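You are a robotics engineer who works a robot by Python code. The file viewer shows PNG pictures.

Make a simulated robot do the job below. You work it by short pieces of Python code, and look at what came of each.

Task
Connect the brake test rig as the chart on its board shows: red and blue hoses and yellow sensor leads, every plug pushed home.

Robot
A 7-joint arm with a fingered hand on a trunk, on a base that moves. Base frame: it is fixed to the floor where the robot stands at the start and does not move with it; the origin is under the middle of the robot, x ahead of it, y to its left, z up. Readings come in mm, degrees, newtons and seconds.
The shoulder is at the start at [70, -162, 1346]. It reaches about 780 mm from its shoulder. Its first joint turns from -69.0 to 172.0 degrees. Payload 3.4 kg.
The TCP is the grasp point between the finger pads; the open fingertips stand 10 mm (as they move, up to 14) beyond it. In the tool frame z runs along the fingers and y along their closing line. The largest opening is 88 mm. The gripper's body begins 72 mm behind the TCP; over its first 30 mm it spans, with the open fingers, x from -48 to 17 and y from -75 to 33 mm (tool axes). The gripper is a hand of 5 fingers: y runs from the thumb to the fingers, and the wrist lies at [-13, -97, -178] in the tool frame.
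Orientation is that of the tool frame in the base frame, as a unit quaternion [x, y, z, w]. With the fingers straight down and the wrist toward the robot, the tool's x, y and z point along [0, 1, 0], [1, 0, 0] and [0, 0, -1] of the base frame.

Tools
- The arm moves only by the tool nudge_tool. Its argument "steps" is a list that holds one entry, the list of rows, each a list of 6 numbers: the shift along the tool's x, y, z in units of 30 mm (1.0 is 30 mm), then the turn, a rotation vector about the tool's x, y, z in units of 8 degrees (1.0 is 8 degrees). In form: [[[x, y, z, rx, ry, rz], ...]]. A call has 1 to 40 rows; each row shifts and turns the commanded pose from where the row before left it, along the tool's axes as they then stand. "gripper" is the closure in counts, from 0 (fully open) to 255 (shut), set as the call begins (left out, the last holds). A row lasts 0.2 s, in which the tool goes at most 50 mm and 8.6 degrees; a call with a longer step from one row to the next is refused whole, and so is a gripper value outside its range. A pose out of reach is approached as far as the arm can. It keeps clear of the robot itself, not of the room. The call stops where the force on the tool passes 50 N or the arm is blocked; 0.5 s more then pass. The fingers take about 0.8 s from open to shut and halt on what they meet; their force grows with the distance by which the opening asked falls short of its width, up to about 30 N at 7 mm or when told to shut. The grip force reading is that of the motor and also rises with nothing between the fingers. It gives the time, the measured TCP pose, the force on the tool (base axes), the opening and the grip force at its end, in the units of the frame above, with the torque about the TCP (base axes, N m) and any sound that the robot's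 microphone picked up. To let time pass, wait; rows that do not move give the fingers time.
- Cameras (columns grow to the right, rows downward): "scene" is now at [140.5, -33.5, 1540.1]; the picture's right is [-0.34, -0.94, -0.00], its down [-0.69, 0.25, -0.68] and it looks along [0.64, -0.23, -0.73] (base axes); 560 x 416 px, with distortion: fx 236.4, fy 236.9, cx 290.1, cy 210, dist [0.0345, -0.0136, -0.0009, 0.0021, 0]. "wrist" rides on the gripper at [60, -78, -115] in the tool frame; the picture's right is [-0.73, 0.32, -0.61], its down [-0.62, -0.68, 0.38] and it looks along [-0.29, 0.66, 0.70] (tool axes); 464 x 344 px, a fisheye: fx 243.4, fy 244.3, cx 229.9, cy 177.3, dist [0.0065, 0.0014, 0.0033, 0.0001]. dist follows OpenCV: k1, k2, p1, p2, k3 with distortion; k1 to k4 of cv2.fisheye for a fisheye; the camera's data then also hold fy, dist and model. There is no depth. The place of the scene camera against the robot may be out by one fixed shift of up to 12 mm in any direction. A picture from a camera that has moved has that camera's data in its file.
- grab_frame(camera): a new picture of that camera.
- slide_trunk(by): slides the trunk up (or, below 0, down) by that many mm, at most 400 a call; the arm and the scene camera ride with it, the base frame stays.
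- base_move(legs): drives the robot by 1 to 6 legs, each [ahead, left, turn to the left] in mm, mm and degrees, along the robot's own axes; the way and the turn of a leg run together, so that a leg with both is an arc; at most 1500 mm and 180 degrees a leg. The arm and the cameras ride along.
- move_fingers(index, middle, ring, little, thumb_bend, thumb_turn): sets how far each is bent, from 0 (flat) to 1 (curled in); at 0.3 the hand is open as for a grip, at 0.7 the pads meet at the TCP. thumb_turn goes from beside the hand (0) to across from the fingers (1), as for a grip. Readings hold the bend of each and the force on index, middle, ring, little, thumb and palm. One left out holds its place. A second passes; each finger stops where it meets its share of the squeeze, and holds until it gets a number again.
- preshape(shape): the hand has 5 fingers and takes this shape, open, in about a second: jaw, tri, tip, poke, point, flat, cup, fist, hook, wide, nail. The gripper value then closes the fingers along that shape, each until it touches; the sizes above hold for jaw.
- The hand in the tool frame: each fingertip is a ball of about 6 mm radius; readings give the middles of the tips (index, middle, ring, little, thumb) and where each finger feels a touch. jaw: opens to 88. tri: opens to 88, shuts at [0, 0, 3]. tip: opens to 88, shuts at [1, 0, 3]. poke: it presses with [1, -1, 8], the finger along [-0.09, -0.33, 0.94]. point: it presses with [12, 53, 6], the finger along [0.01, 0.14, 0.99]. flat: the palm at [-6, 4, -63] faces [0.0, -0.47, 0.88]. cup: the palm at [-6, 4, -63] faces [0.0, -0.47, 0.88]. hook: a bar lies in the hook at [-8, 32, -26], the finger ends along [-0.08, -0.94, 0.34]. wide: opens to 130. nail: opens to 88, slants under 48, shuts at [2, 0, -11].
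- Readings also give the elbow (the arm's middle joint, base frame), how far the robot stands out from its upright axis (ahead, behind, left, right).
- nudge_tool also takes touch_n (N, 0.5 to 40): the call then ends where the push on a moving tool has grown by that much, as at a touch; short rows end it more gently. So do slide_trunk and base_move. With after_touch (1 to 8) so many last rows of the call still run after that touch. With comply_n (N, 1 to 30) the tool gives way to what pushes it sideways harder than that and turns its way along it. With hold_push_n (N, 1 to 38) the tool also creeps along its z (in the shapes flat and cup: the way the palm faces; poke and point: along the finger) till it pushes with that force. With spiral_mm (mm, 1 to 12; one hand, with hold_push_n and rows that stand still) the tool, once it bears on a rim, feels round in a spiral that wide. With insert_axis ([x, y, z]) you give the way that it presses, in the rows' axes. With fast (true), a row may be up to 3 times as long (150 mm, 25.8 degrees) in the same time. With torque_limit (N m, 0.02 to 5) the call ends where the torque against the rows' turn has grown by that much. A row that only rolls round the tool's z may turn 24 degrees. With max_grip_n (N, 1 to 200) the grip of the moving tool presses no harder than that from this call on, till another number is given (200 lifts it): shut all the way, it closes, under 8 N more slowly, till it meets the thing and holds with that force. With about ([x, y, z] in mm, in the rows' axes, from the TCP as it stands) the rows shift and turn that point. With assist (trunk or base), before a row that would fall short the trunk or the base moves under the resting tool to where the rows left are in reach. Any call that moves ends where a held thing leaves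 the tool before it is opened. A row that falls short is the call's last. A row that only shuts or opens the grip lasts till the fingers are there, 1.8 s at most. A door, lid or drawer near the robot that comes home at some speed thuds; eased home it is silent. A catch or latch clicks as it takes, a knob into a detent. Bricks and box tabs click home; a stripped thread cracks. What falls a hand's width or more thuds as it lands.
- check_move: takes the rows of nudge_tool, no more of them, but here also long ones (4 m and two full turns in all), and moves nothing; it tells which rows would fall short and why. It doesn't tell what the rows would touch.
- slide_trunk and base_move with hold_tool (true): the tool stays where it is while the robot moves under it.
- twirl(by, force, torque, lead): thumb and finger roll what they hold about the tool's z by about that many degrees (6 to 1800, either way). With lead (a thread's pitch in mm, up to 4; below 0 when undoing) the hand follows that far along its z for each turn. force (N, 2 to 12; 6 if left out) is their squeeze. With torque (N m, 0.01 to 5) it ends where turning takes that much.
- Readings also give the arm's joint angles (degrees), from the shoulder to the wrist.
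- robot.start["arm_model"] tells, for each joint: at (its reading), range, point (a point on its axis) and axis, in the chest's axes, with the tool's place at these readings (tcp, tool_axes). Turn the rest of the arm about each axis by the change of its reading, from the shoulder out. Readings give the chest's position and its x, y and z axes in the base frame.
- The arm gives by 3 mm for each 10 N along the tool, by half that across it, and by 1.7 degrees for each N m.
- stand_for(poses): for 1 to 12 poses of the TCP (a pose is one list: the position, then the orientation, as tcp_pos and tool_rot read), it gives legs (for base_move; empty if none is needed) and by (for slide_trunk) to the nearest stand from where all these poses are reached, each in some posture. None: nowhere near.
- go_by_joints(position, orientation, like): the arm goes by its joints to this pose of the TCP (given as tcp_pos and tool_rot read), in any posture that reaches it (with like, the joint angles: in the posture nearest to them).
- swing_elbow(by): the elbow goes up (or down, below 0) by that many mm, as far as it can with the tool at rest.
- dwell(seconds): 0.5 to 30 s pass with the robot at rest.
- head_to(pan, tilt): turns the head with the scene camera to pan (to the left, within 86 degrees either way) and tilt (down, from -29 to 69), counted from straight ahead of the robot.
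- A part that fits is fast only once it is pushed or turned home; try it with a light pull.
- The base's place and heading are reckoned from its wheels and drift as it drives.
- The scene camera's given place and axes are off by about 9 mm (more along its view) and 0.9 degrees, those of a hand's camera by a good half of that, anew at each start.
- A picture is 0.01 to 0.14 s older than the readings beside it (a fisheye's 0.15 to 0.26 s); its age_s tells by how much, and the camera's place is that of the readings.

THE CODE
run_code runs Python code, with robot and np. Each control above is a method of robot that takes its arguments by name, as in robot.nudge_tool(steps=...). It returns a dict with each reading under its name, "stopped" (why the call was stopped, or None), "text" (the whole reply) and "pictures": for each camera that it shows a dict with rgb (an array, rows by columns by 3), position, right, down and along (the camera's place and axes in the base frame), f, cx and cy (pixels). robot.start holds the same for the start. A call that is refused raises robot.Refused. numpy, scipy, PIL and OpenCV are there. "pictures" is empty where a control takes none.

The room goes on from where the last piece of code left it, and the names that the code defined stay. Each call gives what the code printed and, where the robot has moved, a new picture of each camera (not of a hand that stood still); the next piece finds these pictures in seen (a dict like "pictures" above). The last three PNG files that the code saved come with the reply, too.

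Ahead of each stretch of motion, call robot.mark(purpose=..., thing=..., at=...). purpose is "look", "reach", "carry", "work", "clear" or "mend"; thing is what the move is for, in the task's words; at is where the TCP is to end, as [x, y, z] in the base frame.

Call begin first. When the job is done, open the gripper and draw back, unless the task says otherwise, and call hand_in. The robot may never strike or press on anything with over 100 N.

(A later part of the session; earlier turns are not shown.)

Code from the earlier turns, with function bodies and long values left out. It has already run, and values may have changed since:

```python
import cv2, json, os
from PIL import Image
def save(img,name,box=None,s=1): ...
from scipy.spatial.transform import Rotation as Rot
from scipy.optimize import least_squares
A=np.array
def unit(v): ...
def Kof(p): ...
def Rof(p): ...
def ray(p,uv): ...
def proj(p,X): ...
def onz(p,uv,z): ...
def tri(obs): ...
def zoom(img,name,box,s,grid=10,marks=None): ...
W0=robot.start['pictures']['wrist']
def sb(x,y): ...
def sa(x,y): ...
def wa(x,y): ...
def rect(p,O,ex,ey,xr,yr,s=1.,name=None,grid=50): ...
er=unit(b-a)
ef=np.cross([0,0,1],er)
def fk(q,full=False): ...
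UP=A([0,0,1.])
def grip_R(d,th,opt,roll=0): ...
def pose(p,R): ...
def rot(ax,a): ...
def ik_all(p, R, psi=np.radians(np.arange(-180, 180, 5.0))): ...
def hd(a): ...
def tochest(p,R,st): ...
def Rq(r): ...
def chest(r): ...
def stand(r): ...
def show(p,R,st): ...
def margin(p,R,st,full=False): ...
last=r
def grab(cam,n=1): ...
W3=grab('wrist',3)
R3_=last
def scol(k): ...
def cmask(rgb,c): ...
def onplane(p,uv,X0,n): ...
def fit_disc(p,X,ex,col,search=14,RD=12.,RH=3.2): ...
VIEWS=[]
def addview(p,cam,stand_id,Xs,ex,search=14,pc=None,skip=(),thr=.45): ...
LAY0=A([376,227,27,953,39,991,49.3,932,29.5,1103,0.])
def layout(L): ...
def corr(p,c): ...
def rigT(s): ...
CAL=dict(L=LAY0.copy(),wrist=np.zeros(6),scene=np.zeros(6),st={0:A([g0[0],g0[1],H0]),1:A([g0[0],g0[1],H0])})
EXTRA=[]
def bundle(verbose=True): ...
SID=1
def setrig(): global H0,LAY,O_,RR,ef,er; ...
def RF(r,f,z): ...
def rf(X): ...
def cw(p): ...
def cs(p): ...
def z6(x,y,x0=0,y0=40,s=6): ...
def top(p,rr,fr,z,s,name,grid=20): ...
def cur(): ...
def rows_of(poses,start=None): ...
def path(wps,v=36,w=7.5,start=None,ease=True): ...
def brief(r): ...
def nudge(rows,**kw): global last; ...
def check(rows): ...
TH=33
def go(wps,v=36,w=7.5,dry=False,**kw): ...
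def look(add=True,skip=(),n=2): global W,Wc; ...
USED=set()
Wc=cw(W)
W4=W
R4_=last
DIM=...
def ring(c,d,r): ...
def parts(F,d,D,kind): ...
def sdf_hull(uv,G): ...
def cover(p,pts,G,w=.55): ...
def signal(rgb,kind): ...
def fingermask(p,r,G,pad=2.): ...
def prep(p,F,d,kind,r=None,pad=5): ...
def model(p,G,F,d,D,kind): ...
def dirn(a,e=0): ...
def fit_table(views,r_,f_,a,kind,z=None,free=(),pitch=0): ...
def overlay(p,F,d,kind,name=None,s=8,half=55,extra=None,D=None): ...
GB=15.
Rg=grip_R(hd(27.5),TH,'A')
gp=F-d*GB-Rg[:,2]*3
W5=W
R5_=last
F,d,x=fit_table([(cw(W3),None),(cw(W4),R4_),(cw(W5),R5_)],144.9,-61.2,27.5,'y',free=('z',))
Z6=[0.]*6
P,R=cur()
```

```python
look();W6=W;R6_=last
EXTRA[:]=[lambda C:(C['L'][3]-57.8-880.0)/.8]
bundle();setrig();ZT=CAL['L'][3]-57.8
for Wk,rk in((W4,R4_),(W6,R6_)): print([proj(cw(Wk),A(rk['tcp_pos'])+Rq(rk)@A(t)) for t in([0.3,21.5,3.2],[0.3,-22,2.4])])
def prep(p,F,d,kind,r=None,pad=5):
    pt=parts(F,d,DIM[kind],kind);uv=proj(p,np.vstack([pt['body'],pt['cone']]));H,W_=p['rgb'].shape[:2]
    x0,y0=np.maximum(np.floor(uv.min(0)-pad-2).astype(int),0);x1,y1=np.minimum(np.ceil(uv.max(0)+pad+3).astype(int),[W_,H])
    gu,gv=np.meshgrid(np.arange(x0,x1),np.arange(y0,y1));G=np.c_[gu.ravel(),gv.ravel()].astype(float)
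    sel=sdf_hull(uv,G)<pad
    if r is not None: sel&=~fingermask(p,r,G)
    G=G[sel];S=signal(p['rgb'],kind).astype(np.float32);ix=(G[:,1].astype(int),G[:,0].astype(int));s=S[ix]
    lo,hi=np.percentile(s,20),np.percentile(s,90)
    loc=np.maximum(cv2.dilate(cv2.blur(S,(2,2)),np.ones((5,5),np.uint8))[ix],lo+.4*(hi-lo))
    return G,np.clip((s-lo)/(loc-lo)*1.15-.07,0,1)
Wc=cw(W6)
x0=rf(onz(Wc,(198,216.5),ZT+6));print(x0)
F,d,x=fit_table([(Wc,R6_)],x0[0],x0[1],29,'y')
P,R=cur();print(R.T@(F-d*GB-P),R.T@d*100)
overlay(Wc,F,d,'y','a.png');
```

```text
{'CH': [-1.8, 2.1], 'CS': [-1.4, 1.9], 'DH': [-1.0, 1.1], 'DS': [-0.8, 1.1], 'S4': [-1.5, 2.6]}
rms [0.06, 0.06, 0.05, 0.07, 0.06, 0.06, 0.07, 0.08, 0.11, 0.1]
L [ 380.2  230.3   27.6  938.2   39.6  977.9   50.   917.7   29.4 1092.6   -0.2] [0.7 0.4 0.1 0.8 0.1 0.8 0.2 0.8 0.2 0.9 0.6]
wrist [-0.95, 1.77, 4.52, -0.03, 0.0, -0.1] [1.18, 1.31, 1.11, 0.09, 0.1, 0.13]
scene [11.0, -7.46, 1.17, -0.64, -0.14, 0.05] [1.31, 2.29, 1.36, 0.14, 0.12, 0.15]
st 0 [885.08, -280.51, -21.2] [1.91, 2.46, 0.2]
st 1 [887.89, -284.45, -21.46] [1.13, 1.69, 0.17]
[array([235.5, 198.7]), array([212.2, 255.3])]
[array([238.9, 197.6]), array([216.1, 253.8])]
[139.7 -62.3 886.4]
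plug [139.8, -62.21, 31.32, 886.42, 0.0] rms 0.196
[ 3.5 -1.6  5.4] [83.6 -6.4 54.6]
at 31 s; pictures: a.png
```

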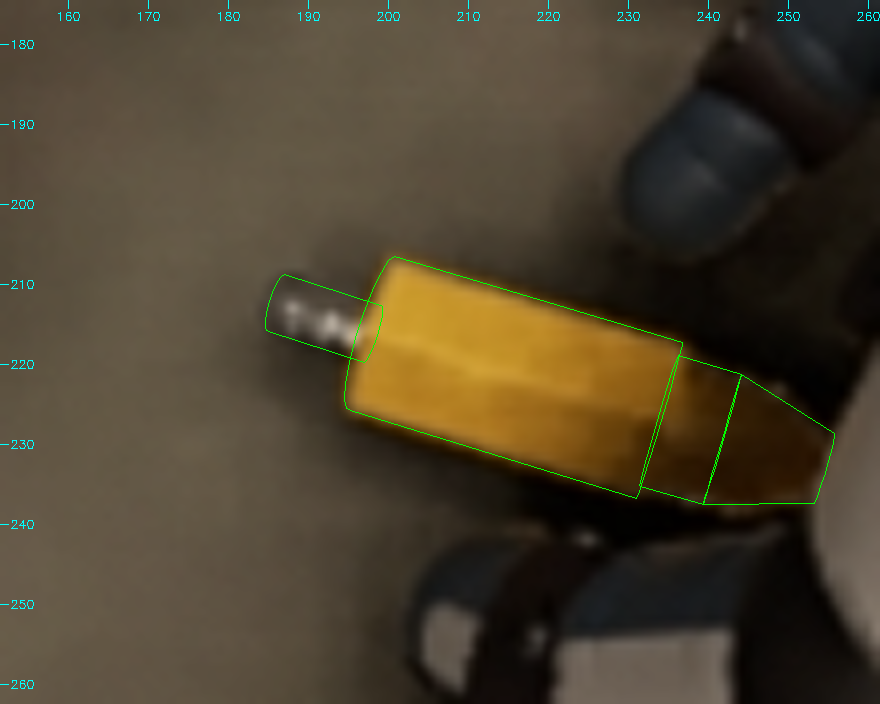

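```python
for nm,r_,p_ in(('0',robot.start,W0),('3',R3_,W3),('4',R4_,W4),('5',R5_,W5),('6',R6_,W6)):
    P,R=A(r_['tcp_pos']),Rq(r_)
    for q_ in (r_['pictures'].get('wrist'),p_):
        if q_ is not None: print(nm,(R.T@(q_['position']-P)).round(2).tolist(),(R.T@Rof(q_)).round(4).ravel().tolist())
g_=robot.grab_frame(camera='wrist');print({k:v for k,v in g_.items() if k!='pictures'})
print(check([Z6]))
```

```text
0 [59.91, -78.42, -116.8] [-0.727, -0.6227, -0.2893, 0.323, -0.682, 0.6561, -0.6059, 0.3836, 0.6969]
0 [59.91, -78.42, -116.8] [-0.727, -0.6227, -0.2893, 0.323, -0.682, 0.6561, -0.6059, 0.3836, 0.6969]
3 [61.41, -76.39, -114.52] [-0.7266, -0.6233, -0.2889, 0.3215, -0.6803, 0.6587, -0.6071, 0.3857, 0.6947]
4 [59.83, -77.12, -115.62] [-0.7258, -0.6243, -0.2889, 0.3222, -0.6796, 0.6592, -0.6077, 0.3854, 0.6944]
5 [59.74, -77.91, -115.68] [-0.7257, -0.6247, -0.2882, 0.3246, -0.6804, 0.6571, -0.6066, 0.3833, 0.6966]
6 [61.1, -78.35, -114.92] [-0.7263, -0.6241, -0.2881, 0.3248, -0.6809, 0.6565, -0.6059, 0.3832, 0.6972]
{'stopped': None, 'text': 'taken', 'taken': ''}
every row is in reach
fingertips at the last pose, as now bent (base frame): [[763.0, -417.0, 888.0], [731.0, -396.0, 920.0], [715.0, -395.0, 918.0], [705.0, -395.0, 917.0], [759.0, -375.0, 889.0]]
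at 31 s; pictures: scene, wrist
```

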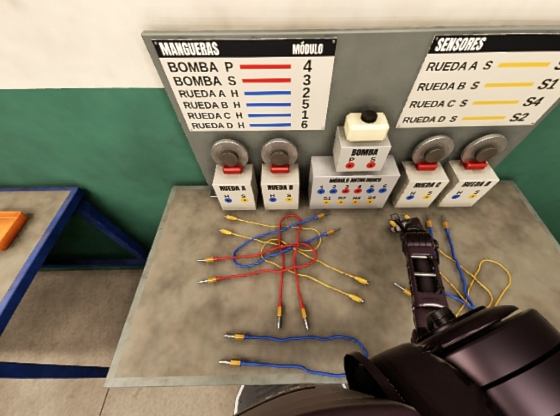

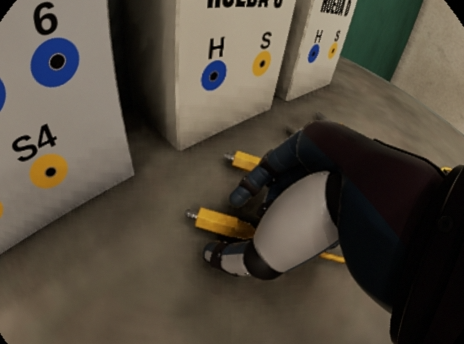

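```python
TS=[]
for r_,p_ in((robot.start,W0),(R3_,W3),(R4_,W4),(R5_,W5),(R6_,W6)):
    P,R=A(r_['tcp_pos']),Rq(r_);TS.append((R.T@(p_['position']-P),R.T@Rof(p_)))
def Tcam(): return np.mean([t[0] for t in TS]+[A([60,-78,-115.])]*4,0),Rot.from_matrix([t[1] for t in TS]).mean().as_matrix()
def toolof(p):
    t,Rc=Tcam();U,_,Vt=np.linalg.svd(Rof(p)@Rc.T);R=U@Vt;return p['position']-R@t,R
print(Tcam()[0])
for p_ in (W3,W4,W5,W6):
    P,R=toolof(p_);print(rf(P).round(2).tolist(),np.degrees(Rot.from_matrix(Rg.T@R).as_rotvec()).round(2).tolist())
# per-view pose error left after the fit
for v in VIEWS:
    if v['cam']=='wrist' and v['st']==1:
        d_=proj(cw(v['p']),A([RF(*LAY[k]) for k in v['obs']]))-A(list(v['obs'].values()));print(list(v['obs']),d_.round(2).tolist())
```

```text
[  60.2  -77.8 -115.3]
[190.37, -259.66, 1035.21] [-3.81, -0.1, 6.13]
[160.57, -97.65, 939.32] [-3.03, -0.15, 4.64]
[154.06, -78.0, 895.35] [0.02, 0.14, -0.3]
[150.61, -78.84, 889.09] [0.06, 0.18, -0.28]
['AH', 'AS', 'CH', '3', '4', '5', '6', 'S4', 'P', 'S'] [[-0.11, -0.11], [0.03, -0.2], [-0.25, -0.13], [-0.19, -0.02], [-0.11, -0.09], [-0.06, -0.02], [-0.12, -0.0], [-0.1, -0.09], [-0.1, 0.07], [-0.15, 0.05]]
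['CH', 'CS', 'DH', 'DS', '6', 'S4'] [[0.46, 0.5], [0.35, 0.41], [0.37, 0.47], [0.27, 0.41], [0.33, 0.44], [0.45, 0.66]]
['CH', 'CS', 'DH', 'DS'] [[-0.69, 0.29], [-0.57, 0.04], [-0.35, 0.23], [-0.31, 0.1]]
['CH', 'CS', 'DH', 'DS', 'S4'] [[-0.96, 0.74], [-0.89, 0.31], [-0.56, 0.48], [-0.47, 0.18], [-0.5, 0.69]]
['CH', 'CS', 'DH', 'DS', 'S4'] [[1.73, -1.41], [1.31, -1.33], [1.02, -0.75], [0.81, -0.73], [1.28, -1.74]]
at 31 s; pictures: none, as the robot has not moved
```

```python
import re
src='''
def bundle(verbose=True):
    ids=sorted(CAL['st']);x0=np.r_[CAL['L'],CAL['wrist'],CAL['scene'],np.concatenate([CAL['st'][i] for i in ids])]
    VV=[v for v in VIEWS if v['obs']];SE=A([.7,.7,.7,.1,.1,.1])
    def un(x): return dict(L=x[:11],wrist=x[11:17],scene=x[17:23],st={i:x[23+3*j:26+3*j] for j,i in enumerate(ids)})
    def raw(v,C,lay,e=0):
        O,R=rigT(C['st'][v['st']]);X=A([O+R@lay[k] for k in v['obs']])
        return (proj(corr(v['p'],C[v['cam']]+e),X)-A(list(v['obs'].values()))).ravel()
    lay=layout(CAL['L']);Wh=[]
    for v in VV:
        r0=raw(v,CAL,lay);J=np.stack([(raw(v,CAL,lay,np.eye(6)[i]*SE*.1)-r0)*10 for i in range(6)],1)
        Wh.append(np.linalg.inv(np.linalg.cholesky(J@J.T+.12**2*np.eye(len(r0)))))
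    def res(x):
        C=un(x);lay=layout(C['L'])
        out=[Wm@raw(v,C,lay) for v,Wm in zip(VV,Wh)]+[C['wrist']/[3,3,4,.4,.4,.4],C['scene']/[7,7,10,.6,.6,.6],(C['L']-LAY0)/30]+[np.ravel(f(C)) for f in EXTRA]
        return np.concatenate(out)
    o=least_squares(res,x0,loss='soft_l1',f_scale=2,x_scale='jac',max_nfev=25);C=un(o.x);CAL.update(C)
    Sd=un(np.sqrt(np.diag(np.linalg.pinv(o.jac.T@o.jac))))
    if verbose:
        print('chi',np.std(o.fun).round(2),'L',C['L'].round(2).tolist())
        for k in('wrist','scene'): print(k,C[k].round(2).tolist(),Sd[k].round(2).tolist())
        print('st',C['st'][ids[-1]].round(2).tolist(),Sd['st'][ids[-1]].round(2).tolist())
'''
exec(src)
def toolof(pc):   # pc: corrected camera
    t,Rc=Tcam();c=CAL['wrist'];t=t+Rc@c[:3];Rc=Rc@Rot.from_rotvec(np.radians(c[3:])).as_matrix()
    U,_,Vt=np.linalg.svd(Rof(pc)@Rc.T);R=U@Vt;return pc['position']-R@t,R
def locate(p,obs,r=None):
    pc=cw(p);e0=np.zeros(6);sp=.7
    if r is not None:
        P,R=toolof(pc);dp=A(r['tcp_pos'])-P
        if np.linalg.norm(dp)<4: e0[:3]=Rof(pc).T@dp/2;sp=.5
    if not obs: return corr(pc,e0)
    X=A([RF(*LAY[k]) for k in obs]);U=A(list(obs.values()))
    o=least_squares(lambda e:np.r_[(proj(corr(pc,e),X)-U).ravel()/.13,(e-e0)/[sp,sp,sp,.12,.12,.12]],e0,loss='soft_l1',f_scale=2.5)
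    return corr(pc,o.x)
VIS=None
def look(skip=(),n=2,quiet=False,search=6):
    global W,Wc,VIS,OBS
    W=grab('wrist',n);P,R=A(last['tcp_pos']),Rq(last);TS.append((R.T@(W['position']-P),R.T@Rof(W)))
    OBS=addview(W,'wrist',SID,{k:RF(*v) for k,v in LAY.items()},er,search,pc=cw(W),skip=set(skip)|USED,thr=.33)
    Wc=locate(W,OBS,last);VIS=(last['time_s'],)+toolof(Wc)
    if not quiet: print('vis',rf(VIS[1]),{k:(v-proj(Wc,RF(*LAY[k]))).round(1).tolist() for k,v in OBS.items()})
def cur():
    if VIS is not None and VIS[0]==last['time_s']: return VIS[1],VIS[2]
    return A(last['tcp_pos']),Rq(last)
bundle();setrig();ZT=CAL['L'][3]-57.8
VIEWS.pop();look()
F,d,x=fit_table([(Wc,last)],139.8,-62.2,31,'y')
P,R=cur();print(R.T@(F-d*GB-P),R.T@d*100,[proj(Wc,P+R@A(t)) for t in([0.3,21,3.2],[0.3,-21.5,2.4])])
```

```text
chi 0.56 L [380.35, 230.32, 27.63, 938.17, 39.57, 977.8, 50.02, 917.67, 29.38, 1092.75, -0.47]
wrist [-1.31, 1.83, 4.51, -0.01, 0.06, -0.01] [1.2, 1.52, 1.26, 0.1, 0.13, 0.14]
scene [10.37, -7.37, 1.45, -0.6, -0.09, 0.13] [1.29, 2.18, 1.38, 0.13, 0.12, 0.16]
st [888.36, -284.68, -21.56] [1.42, 1.97, 0.18]
vis [152.2 -79.3 889.8] {'CH': [-0.1, -0.0], 'CS': [0.1, 0.2], 'DH': [-0.0, -0.1], 'DS': [0.0, -0.0], 'S4': [-0.0, -0.0]}
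plug [141.45, -61.94, 31.1, 886.37, 0.0] rms 0.190
[ 2.6 -0.6  5.9] [83.5 -5.8 54.7] [array([237.3, 198.3]), array([214.9, 253.4])]
at 31 s; pictures: none, as the robot has not moved
```

```python
Rg=grip_R(hd(30.5),TH,'A')
robot.mark(purpose='mend',thing='yellow sensor lead (C S - S4)',at=P.tolist())
nudge(rows_of([(P+d*2+UP*.3,Rg)])+[Z6]*4,gripper=255)
look()
F,d,x=fit_table([(Wc,last)],x[0],x[1],x[2],'y')
P,R=cur();print(R.T@(F-d*GB-P),R.T@d*100,last['grasp_force'])
overlay(Wc,F,d,'y','a.png');
```

```text
t 32.6 tcp [150.9 -76.7 893. ] F [0.2 0.9 2.1] w 5.1 ff [18.7, 0.0, 0.1, 0.0, 17.7, 0.1] tips [0.1, 8.0, 2.7] [0.8, -8.2, 2.7] q [-7, 23, 29, 73, 8, -32, 69] el [  56. -463. 1111.] zc 1391.3 | None ['mean force: [-0.32, 0.23, 2.34]', 'touch: [[0.0, 6.3, 4.4], -, -, -, [0.6, -5.0, 4.1]]', "joints allow a turn about the tool's z of: [110.0, -70.0]"]
vis [151.2 -77.4 891.8] {'CH': [-0.0, -0.1], 'CS': [0.1, 0.1], 'DH': [-0.0, -0.1], 'DS': [0.0, -0.0], '6': [0.1, 0.1], 'S4': [-0.1, -0.1]}
plug [142.98, -61.46, 30.36, 886.37, 0.0] rms 0.054
[-0.5  1.   6.1] [83.7 -0.1 54.7] 20.7
at 33 s; pictures: scene, wrist, a.png
```

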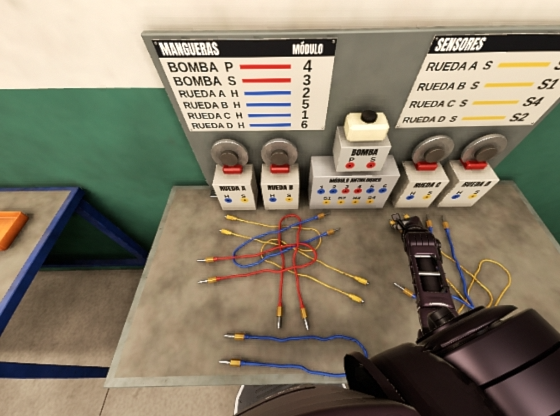

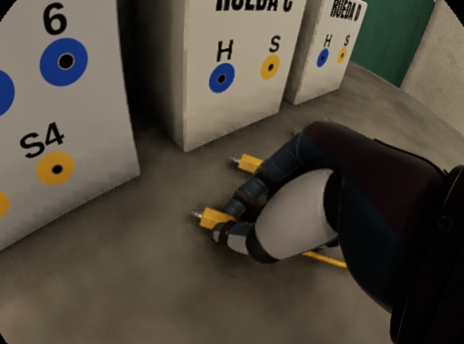

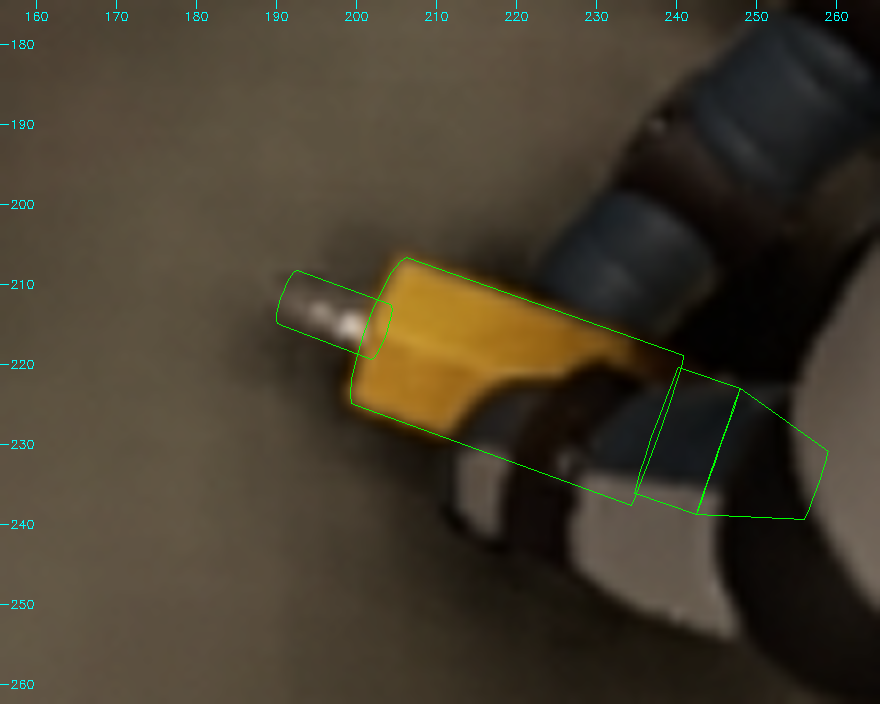

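```python
HF,HD=R.T@(F-P),R.T@d;print(HF,HD*100)
def ins_pose(k,gap,roll=0,kind='y',off=(0,0)):
    R0=grip_R(ef,TH,'A',roll);R=Rot.align_vectors([ef],[R0@HD])[0].as_matrix()@R0
    return RF(*LAY[k])+er*off[0]+UP*off[1]-ef*(gap+DIM[kind]['Lp'])-R@HF,R
def fit_hand(kind,y0=.6,sy=.5,syaw=1.2,spitch=6.,sz=1.5,pad0=8):
    global HF,HD
    P,R=cur();D=DIM[kind];th0=np.degrees(np.arctan2(HD[2],HD[0]))
    def un(x):
        t,y=np.radians(x[3]),np.radians(x[4]);dd=A([np.cos(t)*np.cos(y),np.sin(y),np.sin(t)*np.cos(y)]);return x[:3],dd
    x=np.r_[HF,th0,np.degrees(np.arcsin(HD[1]))];C=A([.3,0,4.]);f0,d0=HF.copy(),HD.copy();c0=f0+d0*((C-f0)@d0);u0=unit(np.cross([0,1,0],d0))
    for pad in(pad0,4):
        f_,d_=un(x);G,s=prep(Wc,P+R@f_,R@d_,kind,last,pad)
        def res(x):
            f_,d_=un(x);c=f_+d_*((C-f_)@d_)
            return np.r_[(model(Wc,G,P+R@f_,R@d_,D,kind)-s)/.25,(c[1]-y0)/sy,((c-c0)@u0)/sz,x[4]/syaw,(x[3]-th0)/spitch]
        o=least_squares(res,x,loss='soft_l1',f_scale=1.5,max_nfev=40,diff_step=None);x=o.x
    HF,HD=un(x);c=HF+HD*((C-HF)@HD)
    print('in hand F',HF,'pitch %.1f yaw %.1f'%(x[3],x[4]),'pinch',c,'back %.1f'%((HF-c)@HD),'rms %.2f'%(np.std(o.fun)*.25))
def tiperr(k,kind):
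    P,R=cur();d_=R@HD;t=P+R@HF+d_*DIM[kind]['Lp'];e=rf(t)-LAY[k];dd=d_@RR
    print('tip-socket',e.round(2).tolist(),'yaw %.1f pitch %.1f'%(np.degrees(np.arctan2(-dd[0],dd[1])),np.degrees(np.arcsin(dd[2]))));return e
def showhand(k,kind,name='a.png',half=60):
    P,R=cur();overlay(Wc,P+R@HF,R@HD,kind,name,half=half,extra=[proj(Wc,RF(*LAY[k]))])
pt,Rt=ins_pose('S4',14)
robot.mark(purpose='carry',thing='yellow sensor lead plug to S4',at=pt.tolist())
go([(P+UP*22+ef*0-er*8,R),(pt-ef*10+UP*3+er*15,Rt),(pt,Rt)],v=25)
look();fit_hand('y');tiperr('S4','y');showhand('S4','y')
```

```text
[12.   1.  14.3] [83.7 -0.1 54.7]
t 33.9 tcp [133.9 -74.1 919.5] F [ 0.6  0.  -0.1] w 0.2 ff [0.1, 0.0, 0.1, 0.0, 0.0, 0.0] tips [2.4, 3.4, 4.2] [-0.4, -4.6, 2.6] q [-5, 16, 33, 83, -4, -43, 74] el [  25. -460. 1097.] zc 1392.8 | stopped in row 4: the held thing left the tool; the commanded pose is now the measured one ["joints allow a turn about the tool's z of: [130.0, -110.0]", 'stopped in row 4: the held thing left the tool; the commanded pose is now the measured one']
vis [131.6 -73.6 918.3] {'CH': [0.1, -0.1], 'CS': [0.1, 0.1], 'DH': [-0.1, -0.1], 'DS': [-0.2, 0.1]}
in hand F [ 9.  2. 18.] pitch 51.1 yaw -1.8 pinch [-1.2  2.6  5.3] back 16.2 rms 0.53
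tip-socket [48.28, -50.05, -12.0] yaw 25.3 pitch -18.0
at 34 s; pictures: scene, wrist, a.png
```

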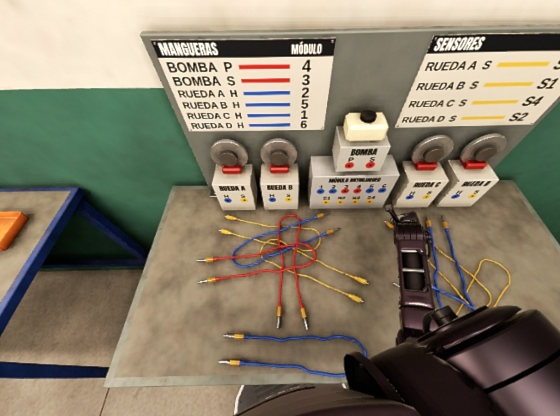

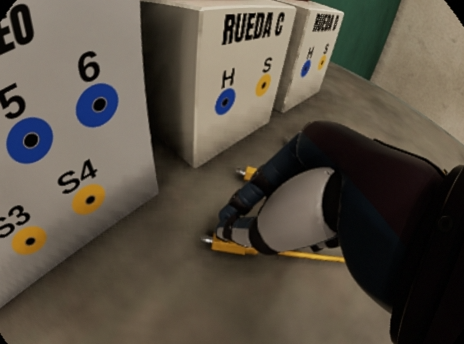

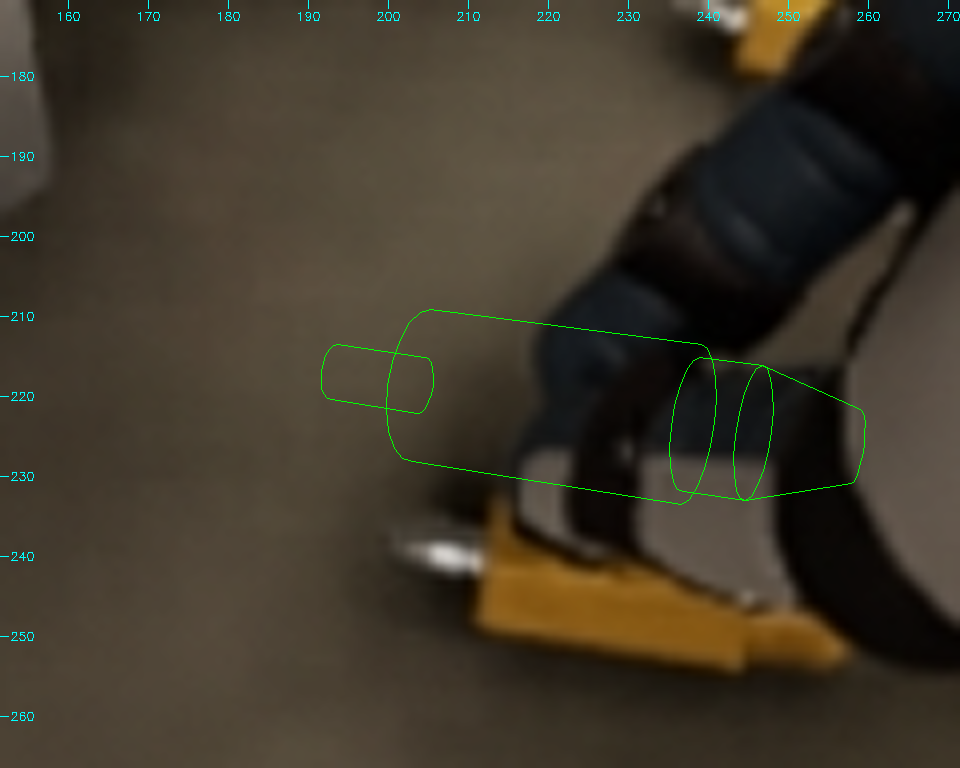

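```python
x0=rf(onz(Wc,(212.5,241),ZT+6));F,d,x=fit_table([(Wc,last)],x0[0],x0[1],32,'y')
robot.mark(purpose='mend',thing='yellow sensor lead (C S - S4)',at=(F-d*GB).tolist())
last=robot.preshape(shape='nail');brief(last)
Rg=grip_R(d,TH,'A');gp=F-d*GB+Rg[:,2]*8
go([(gp+UP*25,Rg)],v=12,gripper=180)
look();print(last['fingertips'],last['bend'])
F,d,x=fit_table([(Wc,last)],x[0],x[1],x[2],'y');P,R=cur()
overlay(Wc,F,d,'y','a.png',half=75,s=7,extra=[proj(Wc,P+R@A(t)) for t in last['fingertips']]);
```

```text
plug [127.61, -64.89, 35.89, 886.37, 0.0] rms 0.169
t 34.8 tcp [132.9 -74.  918.2] F [ 1.2  0.5 -0.4] w 80.0 ff [0.1, 0.1, 0.0, 0.0, 0.0, 0.1] tips [0.7, 44.3, 3.4] [-1.2, -42.3, 4.4] q [-5, 16, 33, 83, -4, -43, 74] el [  19. -466. 1097.] zc 1392.1 | None []
t 36.0 tcp [134.8 -74.9 904.5] F [ 0.1 -0.6  0.3] w 31.9 ff [0.0, 0.0, 0.0, 0.0, 0.0, 0.0] tips [1.3, 20.2, -10.6] [0.8, -20.8, -11.2] q [-9, 25, 26, 76, 14, -33, 65] el [  66. -466. 1116.] zc 1392.1 | None ["joints allow a turn about the tool's z of: [110.0, -80.0]"]
vis [134.5 -74.  904.3] {'CH': [0.0, -0.1], 'CS': [0.0, 0.1], 'DH': [0.1, -0.2], 'DS': [-0.0, 0.1], '5': [0.2, 0.1], '6': [-0.0, 0.1], 'S3': [-0.2, -0.0], 'S4': [-0.1, -0.1]}
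[[1.3, 20.2, -10.6], [-6.7, -2.8, -40.5], [-21.0, -6.5, -46.6], [-30.8, -6.6, -52.2], [0.8, -20.8, -11.2]] [0.68, 0.93, 0.95, 0.96, 0.42, 1.0]
plug [128.28, -64.73, 32.72, 886.37, 0.0] rms 0.084
at 36 s; pictures: scene, wrist, a.png
```

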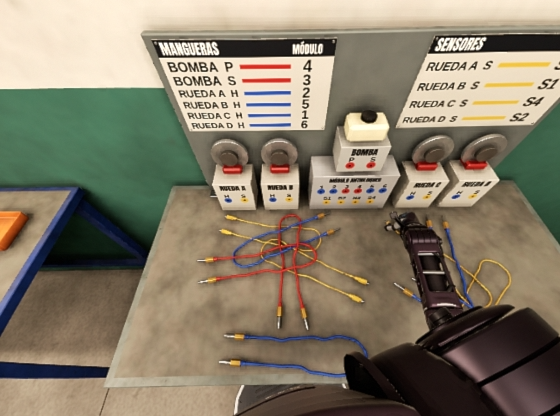

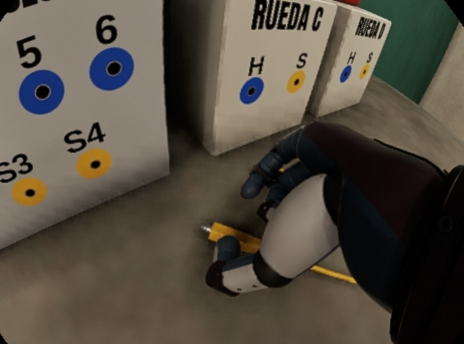

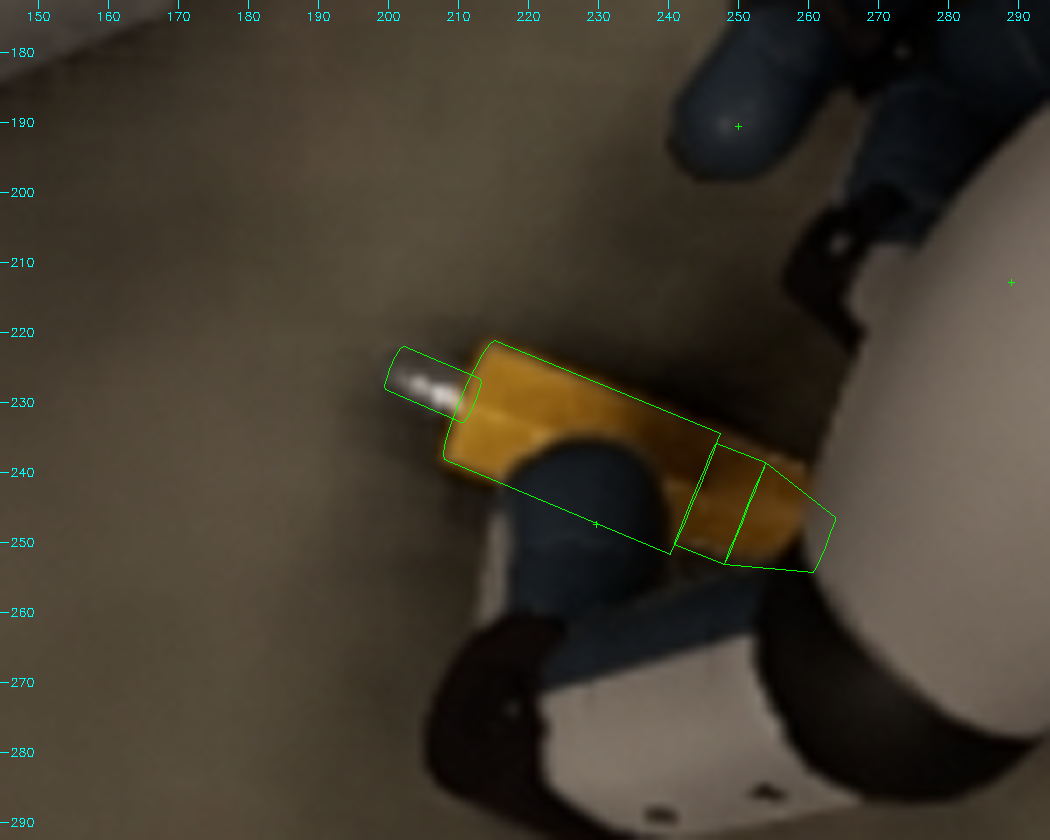

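```python
PC=A([1.,0,-11.])
Rg=grip_R(d,TH,'A');gp=F-d*GB-Rg@PC
robot.mark(purpose='mend',thing='yellow sensor lead (C S - S4)',at=gp.tolist())
print(rf(gp))
go([(gp+UP*10,Rg),(gp-UP*5,Rg)],v=3,touch_n=3)
look();F,d,x=fit_table([(Wc,last)],x[0],x[1],x[2],'y');P,R=cur();print(R.T@(F-d*GB-P),R.T@d*100)
overlay(Wc,F,d,'y','a.png',half=75,s=7,extra=[proj(Wc,P+R@A(t)) for t in last['fingertips']]);
```

```text
[133.6 -73.  876.6]
t 38.8 tcp [133.7 -72.9 878.9] F [0.7 0.8 0.7] w 27.1 ff [0.0, 0.9, 0.0, 0.0, 0.1, 0.0] tips [2.1, 18.8, -10.4] [1.2, -19.4, -12.6] q [-6, 22, 27, 70, 8, -30, 66] el [  46. -455. 1110.] zc 1392.0 | stopped in row 12: the force on the tool changed by as much as was asked; the commanded pose now lies on the row's line, as far along as the tool got ['touch: [-, [-11.5, 1.3, -21.0], -, -, -]', "joints allow a turn about the tool's z of: [100.0, -70.0]", "stopped in row 12: the force on the tool changed by as much as was asked; the commanded pose now lies on the row's line, as far along as the tool got"]
vis [134.1 -72.4 879.2] {'CH': [0.0, -0.1], 'CS': [0.1, 0.2], 'DH': [-0.0, -0.1], 'DS': [0.0, -0.0], '5': [0.4, 0.2], 'S3': [-0.3, 0.0], 'S4': [-0.2, -0.1]}
plug [130.11, -64.41, 22.42, 886.37, 0.0] rms 0.235
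[-1.1 -1.8 -9.2] [82.6 18.4 53.3]
at 39 s; pictures: scene, wrist, a.png
```

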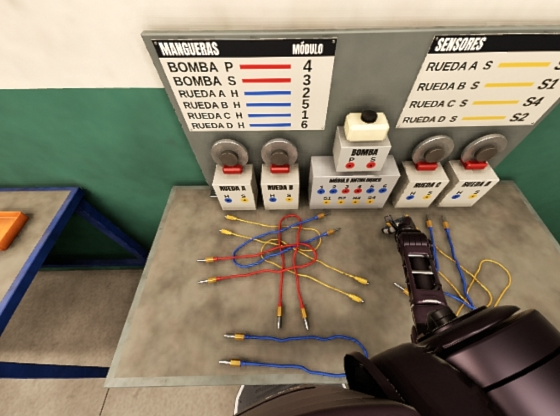

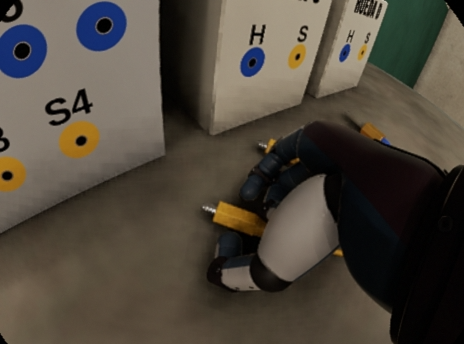

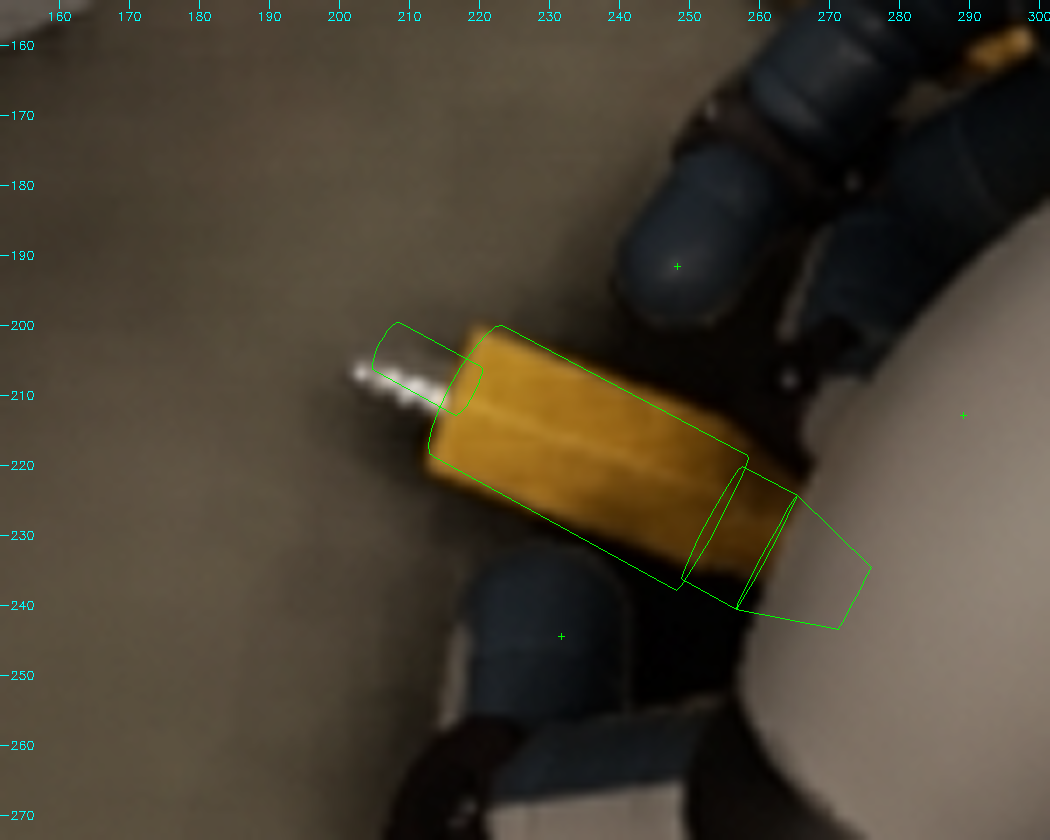

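```python
robot.mark(purpose='mend',thing='yellow sensor lead (C S - S4)',at=(P+UP*35).tolist())
go([(P+UP*38-d*8,R)],v=15)
last=robot.preshape(shape='tip');brief(last)
look();F,d,x=fit_table([(Wc,last)],128.3,-64.7,32.7,'y')
overlay(Wc,F,d,'y','a.png');
```

```text
t 40.1 tcp [135.1 -80.2 916.9] F [ 0.4 -0.6  0.1] w 27.0 ff [0.0, 0.1, 0.0, 0.0, 0.1, 0.1] tips [2.1, 18.8, -10.4] [1.2, -19.4, -12.6] q [-10, 22, 29, 82, 10, -38, 67] el [  58. -474. 1112.] zc 1392.0 | None ["joints allow a turn about the tool's z of: [60.0, -90.0]"]
t 41.0 tcp [135.2 -79.8 916.9] F [ 0.5 -0.4 -0.7] w 77.9 ff [0.0, 0.1, 0.0, 0.0, 0.0, 0.0] tips [0.5, 48.8, 2.3] [0.7, -49.7, 0.7] q [-10, 22, 29, 82, 10, -38, 67] el [  58. -474. 1112.] zc 1392.1 | None []
vis [136.2 -79.9 916.7] {'CH': [-0.0, -0.1], 'CS': [0.0, 0.1], 'DH': [0.0, -0.1], 'DS': [0.0, 0.0], '5': [0.1, 0.1], '6': [-0.0, 0.1], 'S3': [-0.2, -0.1]}
plug [127.28, -64.9, 35.68, 886.37, 0.0] rms 0.266
at 41 s; pictures: scene, wrist, a.png
```

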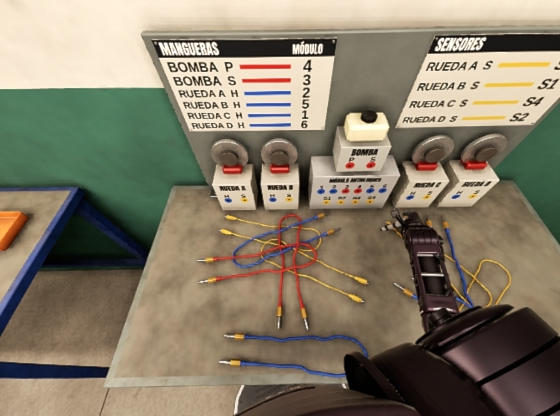

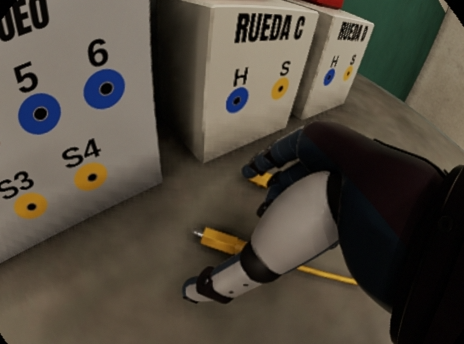

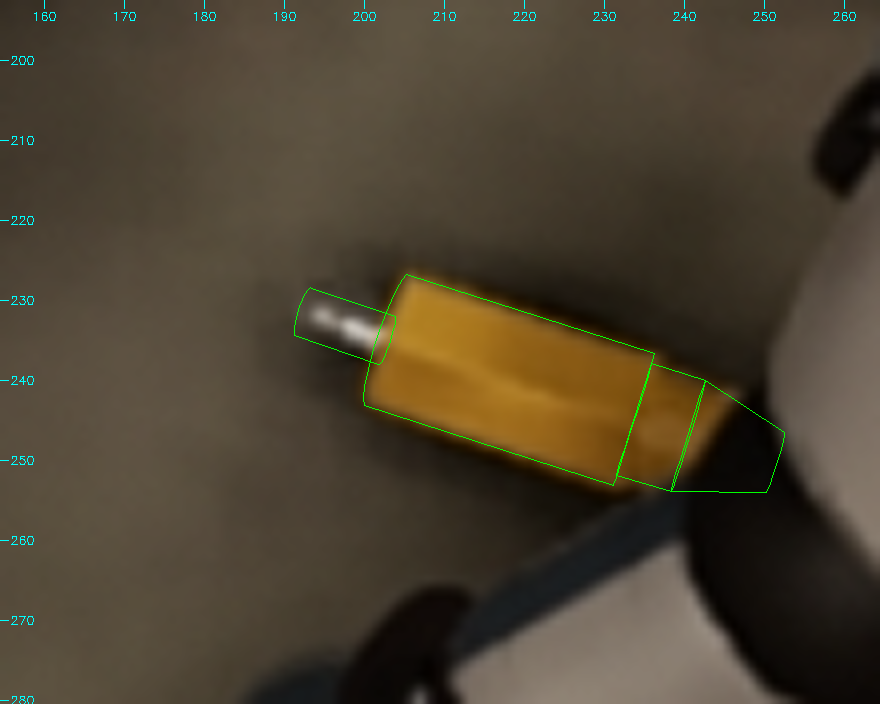

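```python
PC=A([.4,0,3.])
Rg=grip_R(d,TH,'A');gp=F-d*GB-Rg@PC
robot.mark(purpose='mend',thing='yellow sensor lead (C S - S4)',at=gp.tolist())
print(rf(gp))
go([(gp+UP*18,Rg),(gp-UP*5,Rg)],v=3,touch_n=5,gripper=185)
look();F,d,x=fit_table([(Wc,last)],x[0],x[1],x[2],'y');P,R=cur();print(R.T@(F-d*GB-P),R.T@d*100)
overlay(Wc,F,d,'y','a.png',extra=[proj(Wc,P+R@A(t)) for t in last['fingertips']]);
```

```text
[137.2 -78.7 888.7]
t 44.1 tcp [135.7 -78.9 891.2] F [0.3 0.1 2.2] w 22.9 ff [1.2, 0.1, 0.1, 0.0, 0.9, 0.1] tips [-0.2, 17.9, 3.6] [0.0, -18.8, 1.9] q [-9, 24, 26, 74, 14, -30, 64] el [  61. -465. 1117.] zc 1392.0 | stopped in row 13: the force on the tool changed by as much as was asked; the commanded pose now lies on the row's line, as far along as the tool got ['touch: [[-4.1, 18.5, 9.9], -, -, -, [-4.0, -20.3, 10.0]]', "joints allow a turn about the tool's z of: [110.0, -70.0]", "stopped in row 13: the force on the tool changed by as much as was asked; the commanded pose now lies on the row's line, as far along as the tool got"]
vis [137.1 -79.  890.4] {'CH': [-0.1, -0.0], 'CS': [0.1, 0.1], 'DH': [0.0, -0.1], 'DS': [0.0, 0.1], 'S3': [0.0, 0.0], 'S4': [-0.1, -0.0]}
plug [127.19, -64.86, 36.26, 886.37, 0.0] rms 0.260
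[-0.3  0.3  4.6] [83.7 -1.4 54.7]
at 44 s; pictures: scene, wrist, a.png
```

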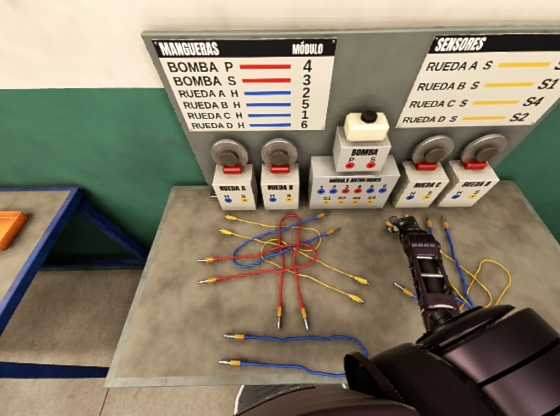

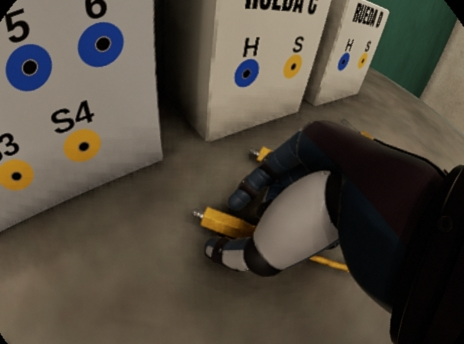

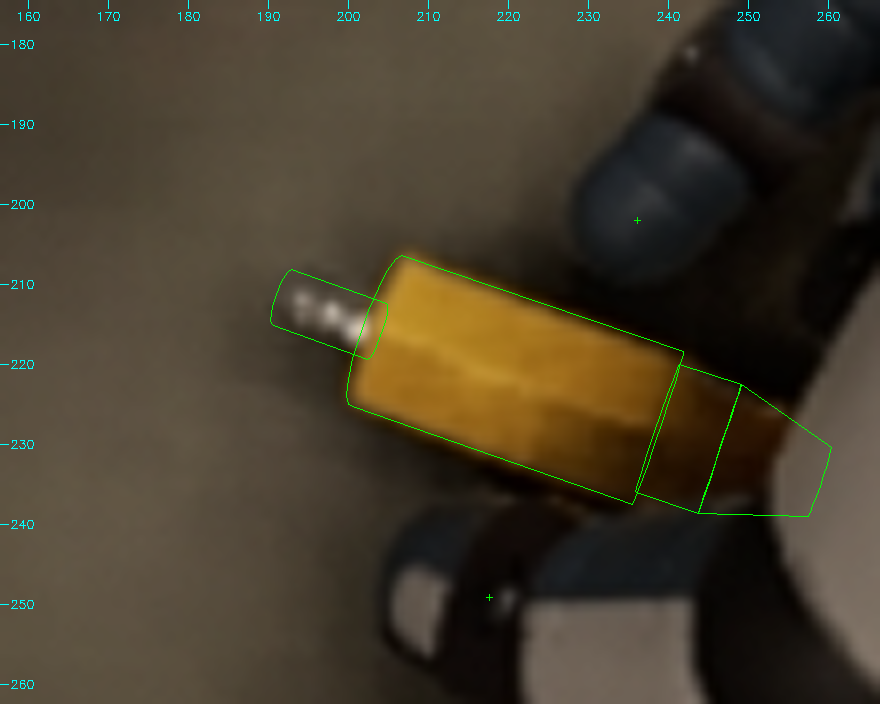

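```python
robot.mark(purpose='mend',thing='yellow sensor lead (C S - S4)',at=P.tolist())
nudge(rows_of([(P-UP*2.5,R)])+[Z6]*4,gripper=255)
look();F,d,x=fit_table([(Wc,last)],x[0],x[1],x[2],'y');P,R=cur();print(R.T@(F-d*GB-P),R.T@d*100)
overlay(Wc,F,d,'y','a.png',extra=[proj(Wc,P+R@A(t)) for t in last['fingertips']]);
```

```text
t 45.7 tcp [135.8 -78.8 891.6] F [-0.2 -0.3  6.9] w 5.1 ff [24.8, 0.0, 0.0, 0.0, 26.1, 0.1] tips [0.3, 7.1, 3.0] [2.6, -10.3, 2.5] q [-9, 24, 26, 73, 14, -30, 64] el [  62. -465. 1113.] zc 1391.7 | None ['mean force: [-0.57, -0.27, 5.49]', 'touch: [[1.0, 5.1, 4.0], -, -, -, [0.3, -6.4, 2.7]]', "joints allow a turn about the tool's z of: [110.0, -70.0]"]
vis [136.9 -79.1 891. ] {'CH': [-0.0, -0.0], 'CS': [0.1, 0.2], 'DH': [-0.0, -0.1], 'DS': [-0.0, 0.0], 'S3': [-0.0, 0.0], 'S4': [-0.0, -0.0]}
plug [126.9, -65.61, 34.81, 886.37, 0.0] rms 0.060
[-1.  -0.5  4.9] [83.6  1.1 54.9]
at 46 s; pictures: scene, wrist, a.png
```

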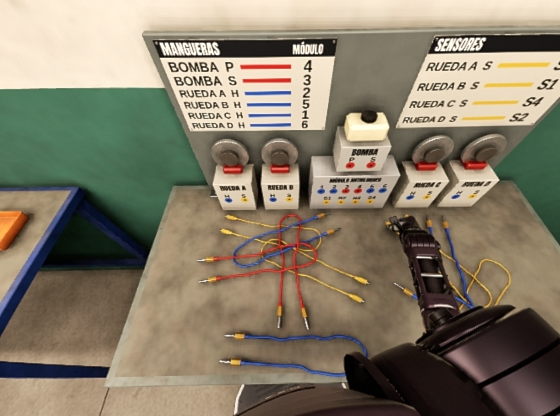

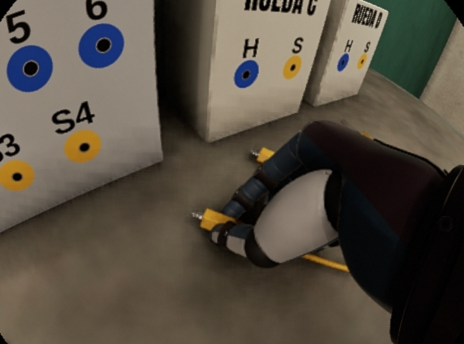

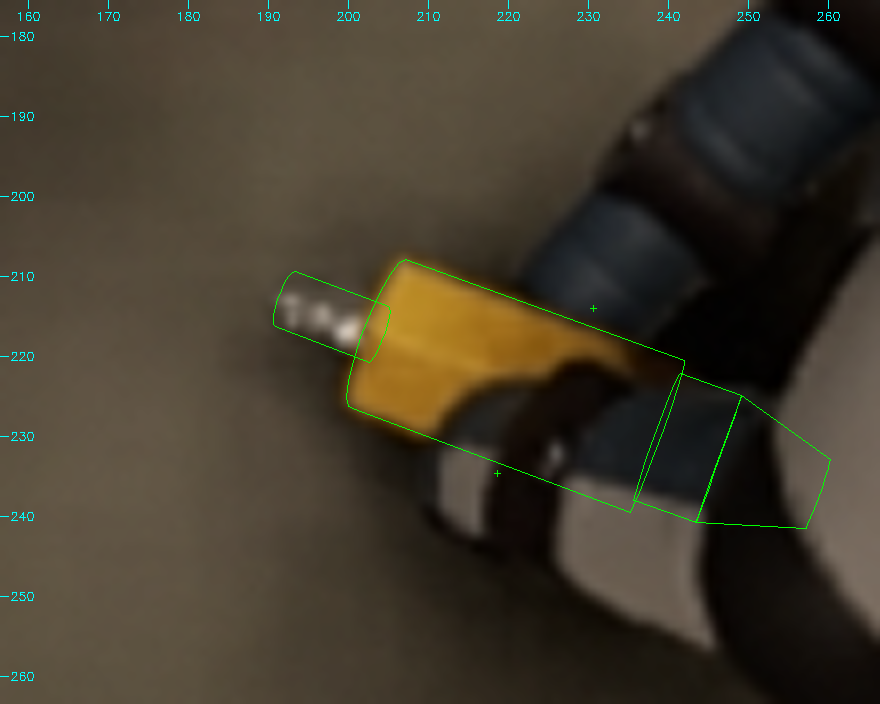

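```python
HF,HD=R.T@(F-P),R.T@d;print(HF,HD*100);Wg=W
robot.mark(purpose='carry',thing='yellow sensor lead plug to S4',at=pt.tolist())
nudge(rows_of(path([(P+UP*22,R)],v=7))+[Z6]*2)
look();fit_hand('y');P,R=cur()
im1=zoom(Wg['rgb'],None,(180,190,260,255),8);im2=overlay(Wc,P+R@HF,R@HD,'y');im3=zoom(W['rgb'],None,(180,190,260,255),8)
Image.fromarray(np.hstack([im1,im3])).save('a.png');Image.fromarray(im2).save('b.png')
```

```text
[11.5 -0.4 13.1] [83.6  1.1 54.9]
t 47.4 tcp [136.4 -78.5 908. ] F [ 0.3 -0.4  0. ] w 0.0 ff [0.1, 0.0, 0.1, 0.1, 0.0, 0.0] tips [1.1, 3.8, 3.8] [-0.8, -6.0, 2.8] q [-10, 24, 28, 78, 14, -34, 64] el [  66. -471. 1116.] zc 1391.9 | stopped in row 7: the held thing left the tool; the commanded pose is now the measured one ['mean force: [-0.74, 0.36, 0.05]', "joints allow a turn about the tool's z of: [120.0, -80.0]", 'stopped in row 7: the held thing left the tool; the commanded pose is now the measured one']
vis [137.2 -79.1 908.6] {'CH': [-0.0, -0.1], 'CS': [0.0, 0.1], 'DH': [0.0, -0.1], 'DS': [0.0, -0.0], '5': [0.2, 0.1], 'S3': [-0.2, -0.0], 'S4': [-0.1, -0.0]}
in hand F [-4.2 -0.5 29. ] pitch -59.8 yaw -15.6 pinch [ 6.9 -6.6 10. ] back -22.9 rms 0.34
at 47 s; pictures: scene, wrist, a.png, b.png
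```

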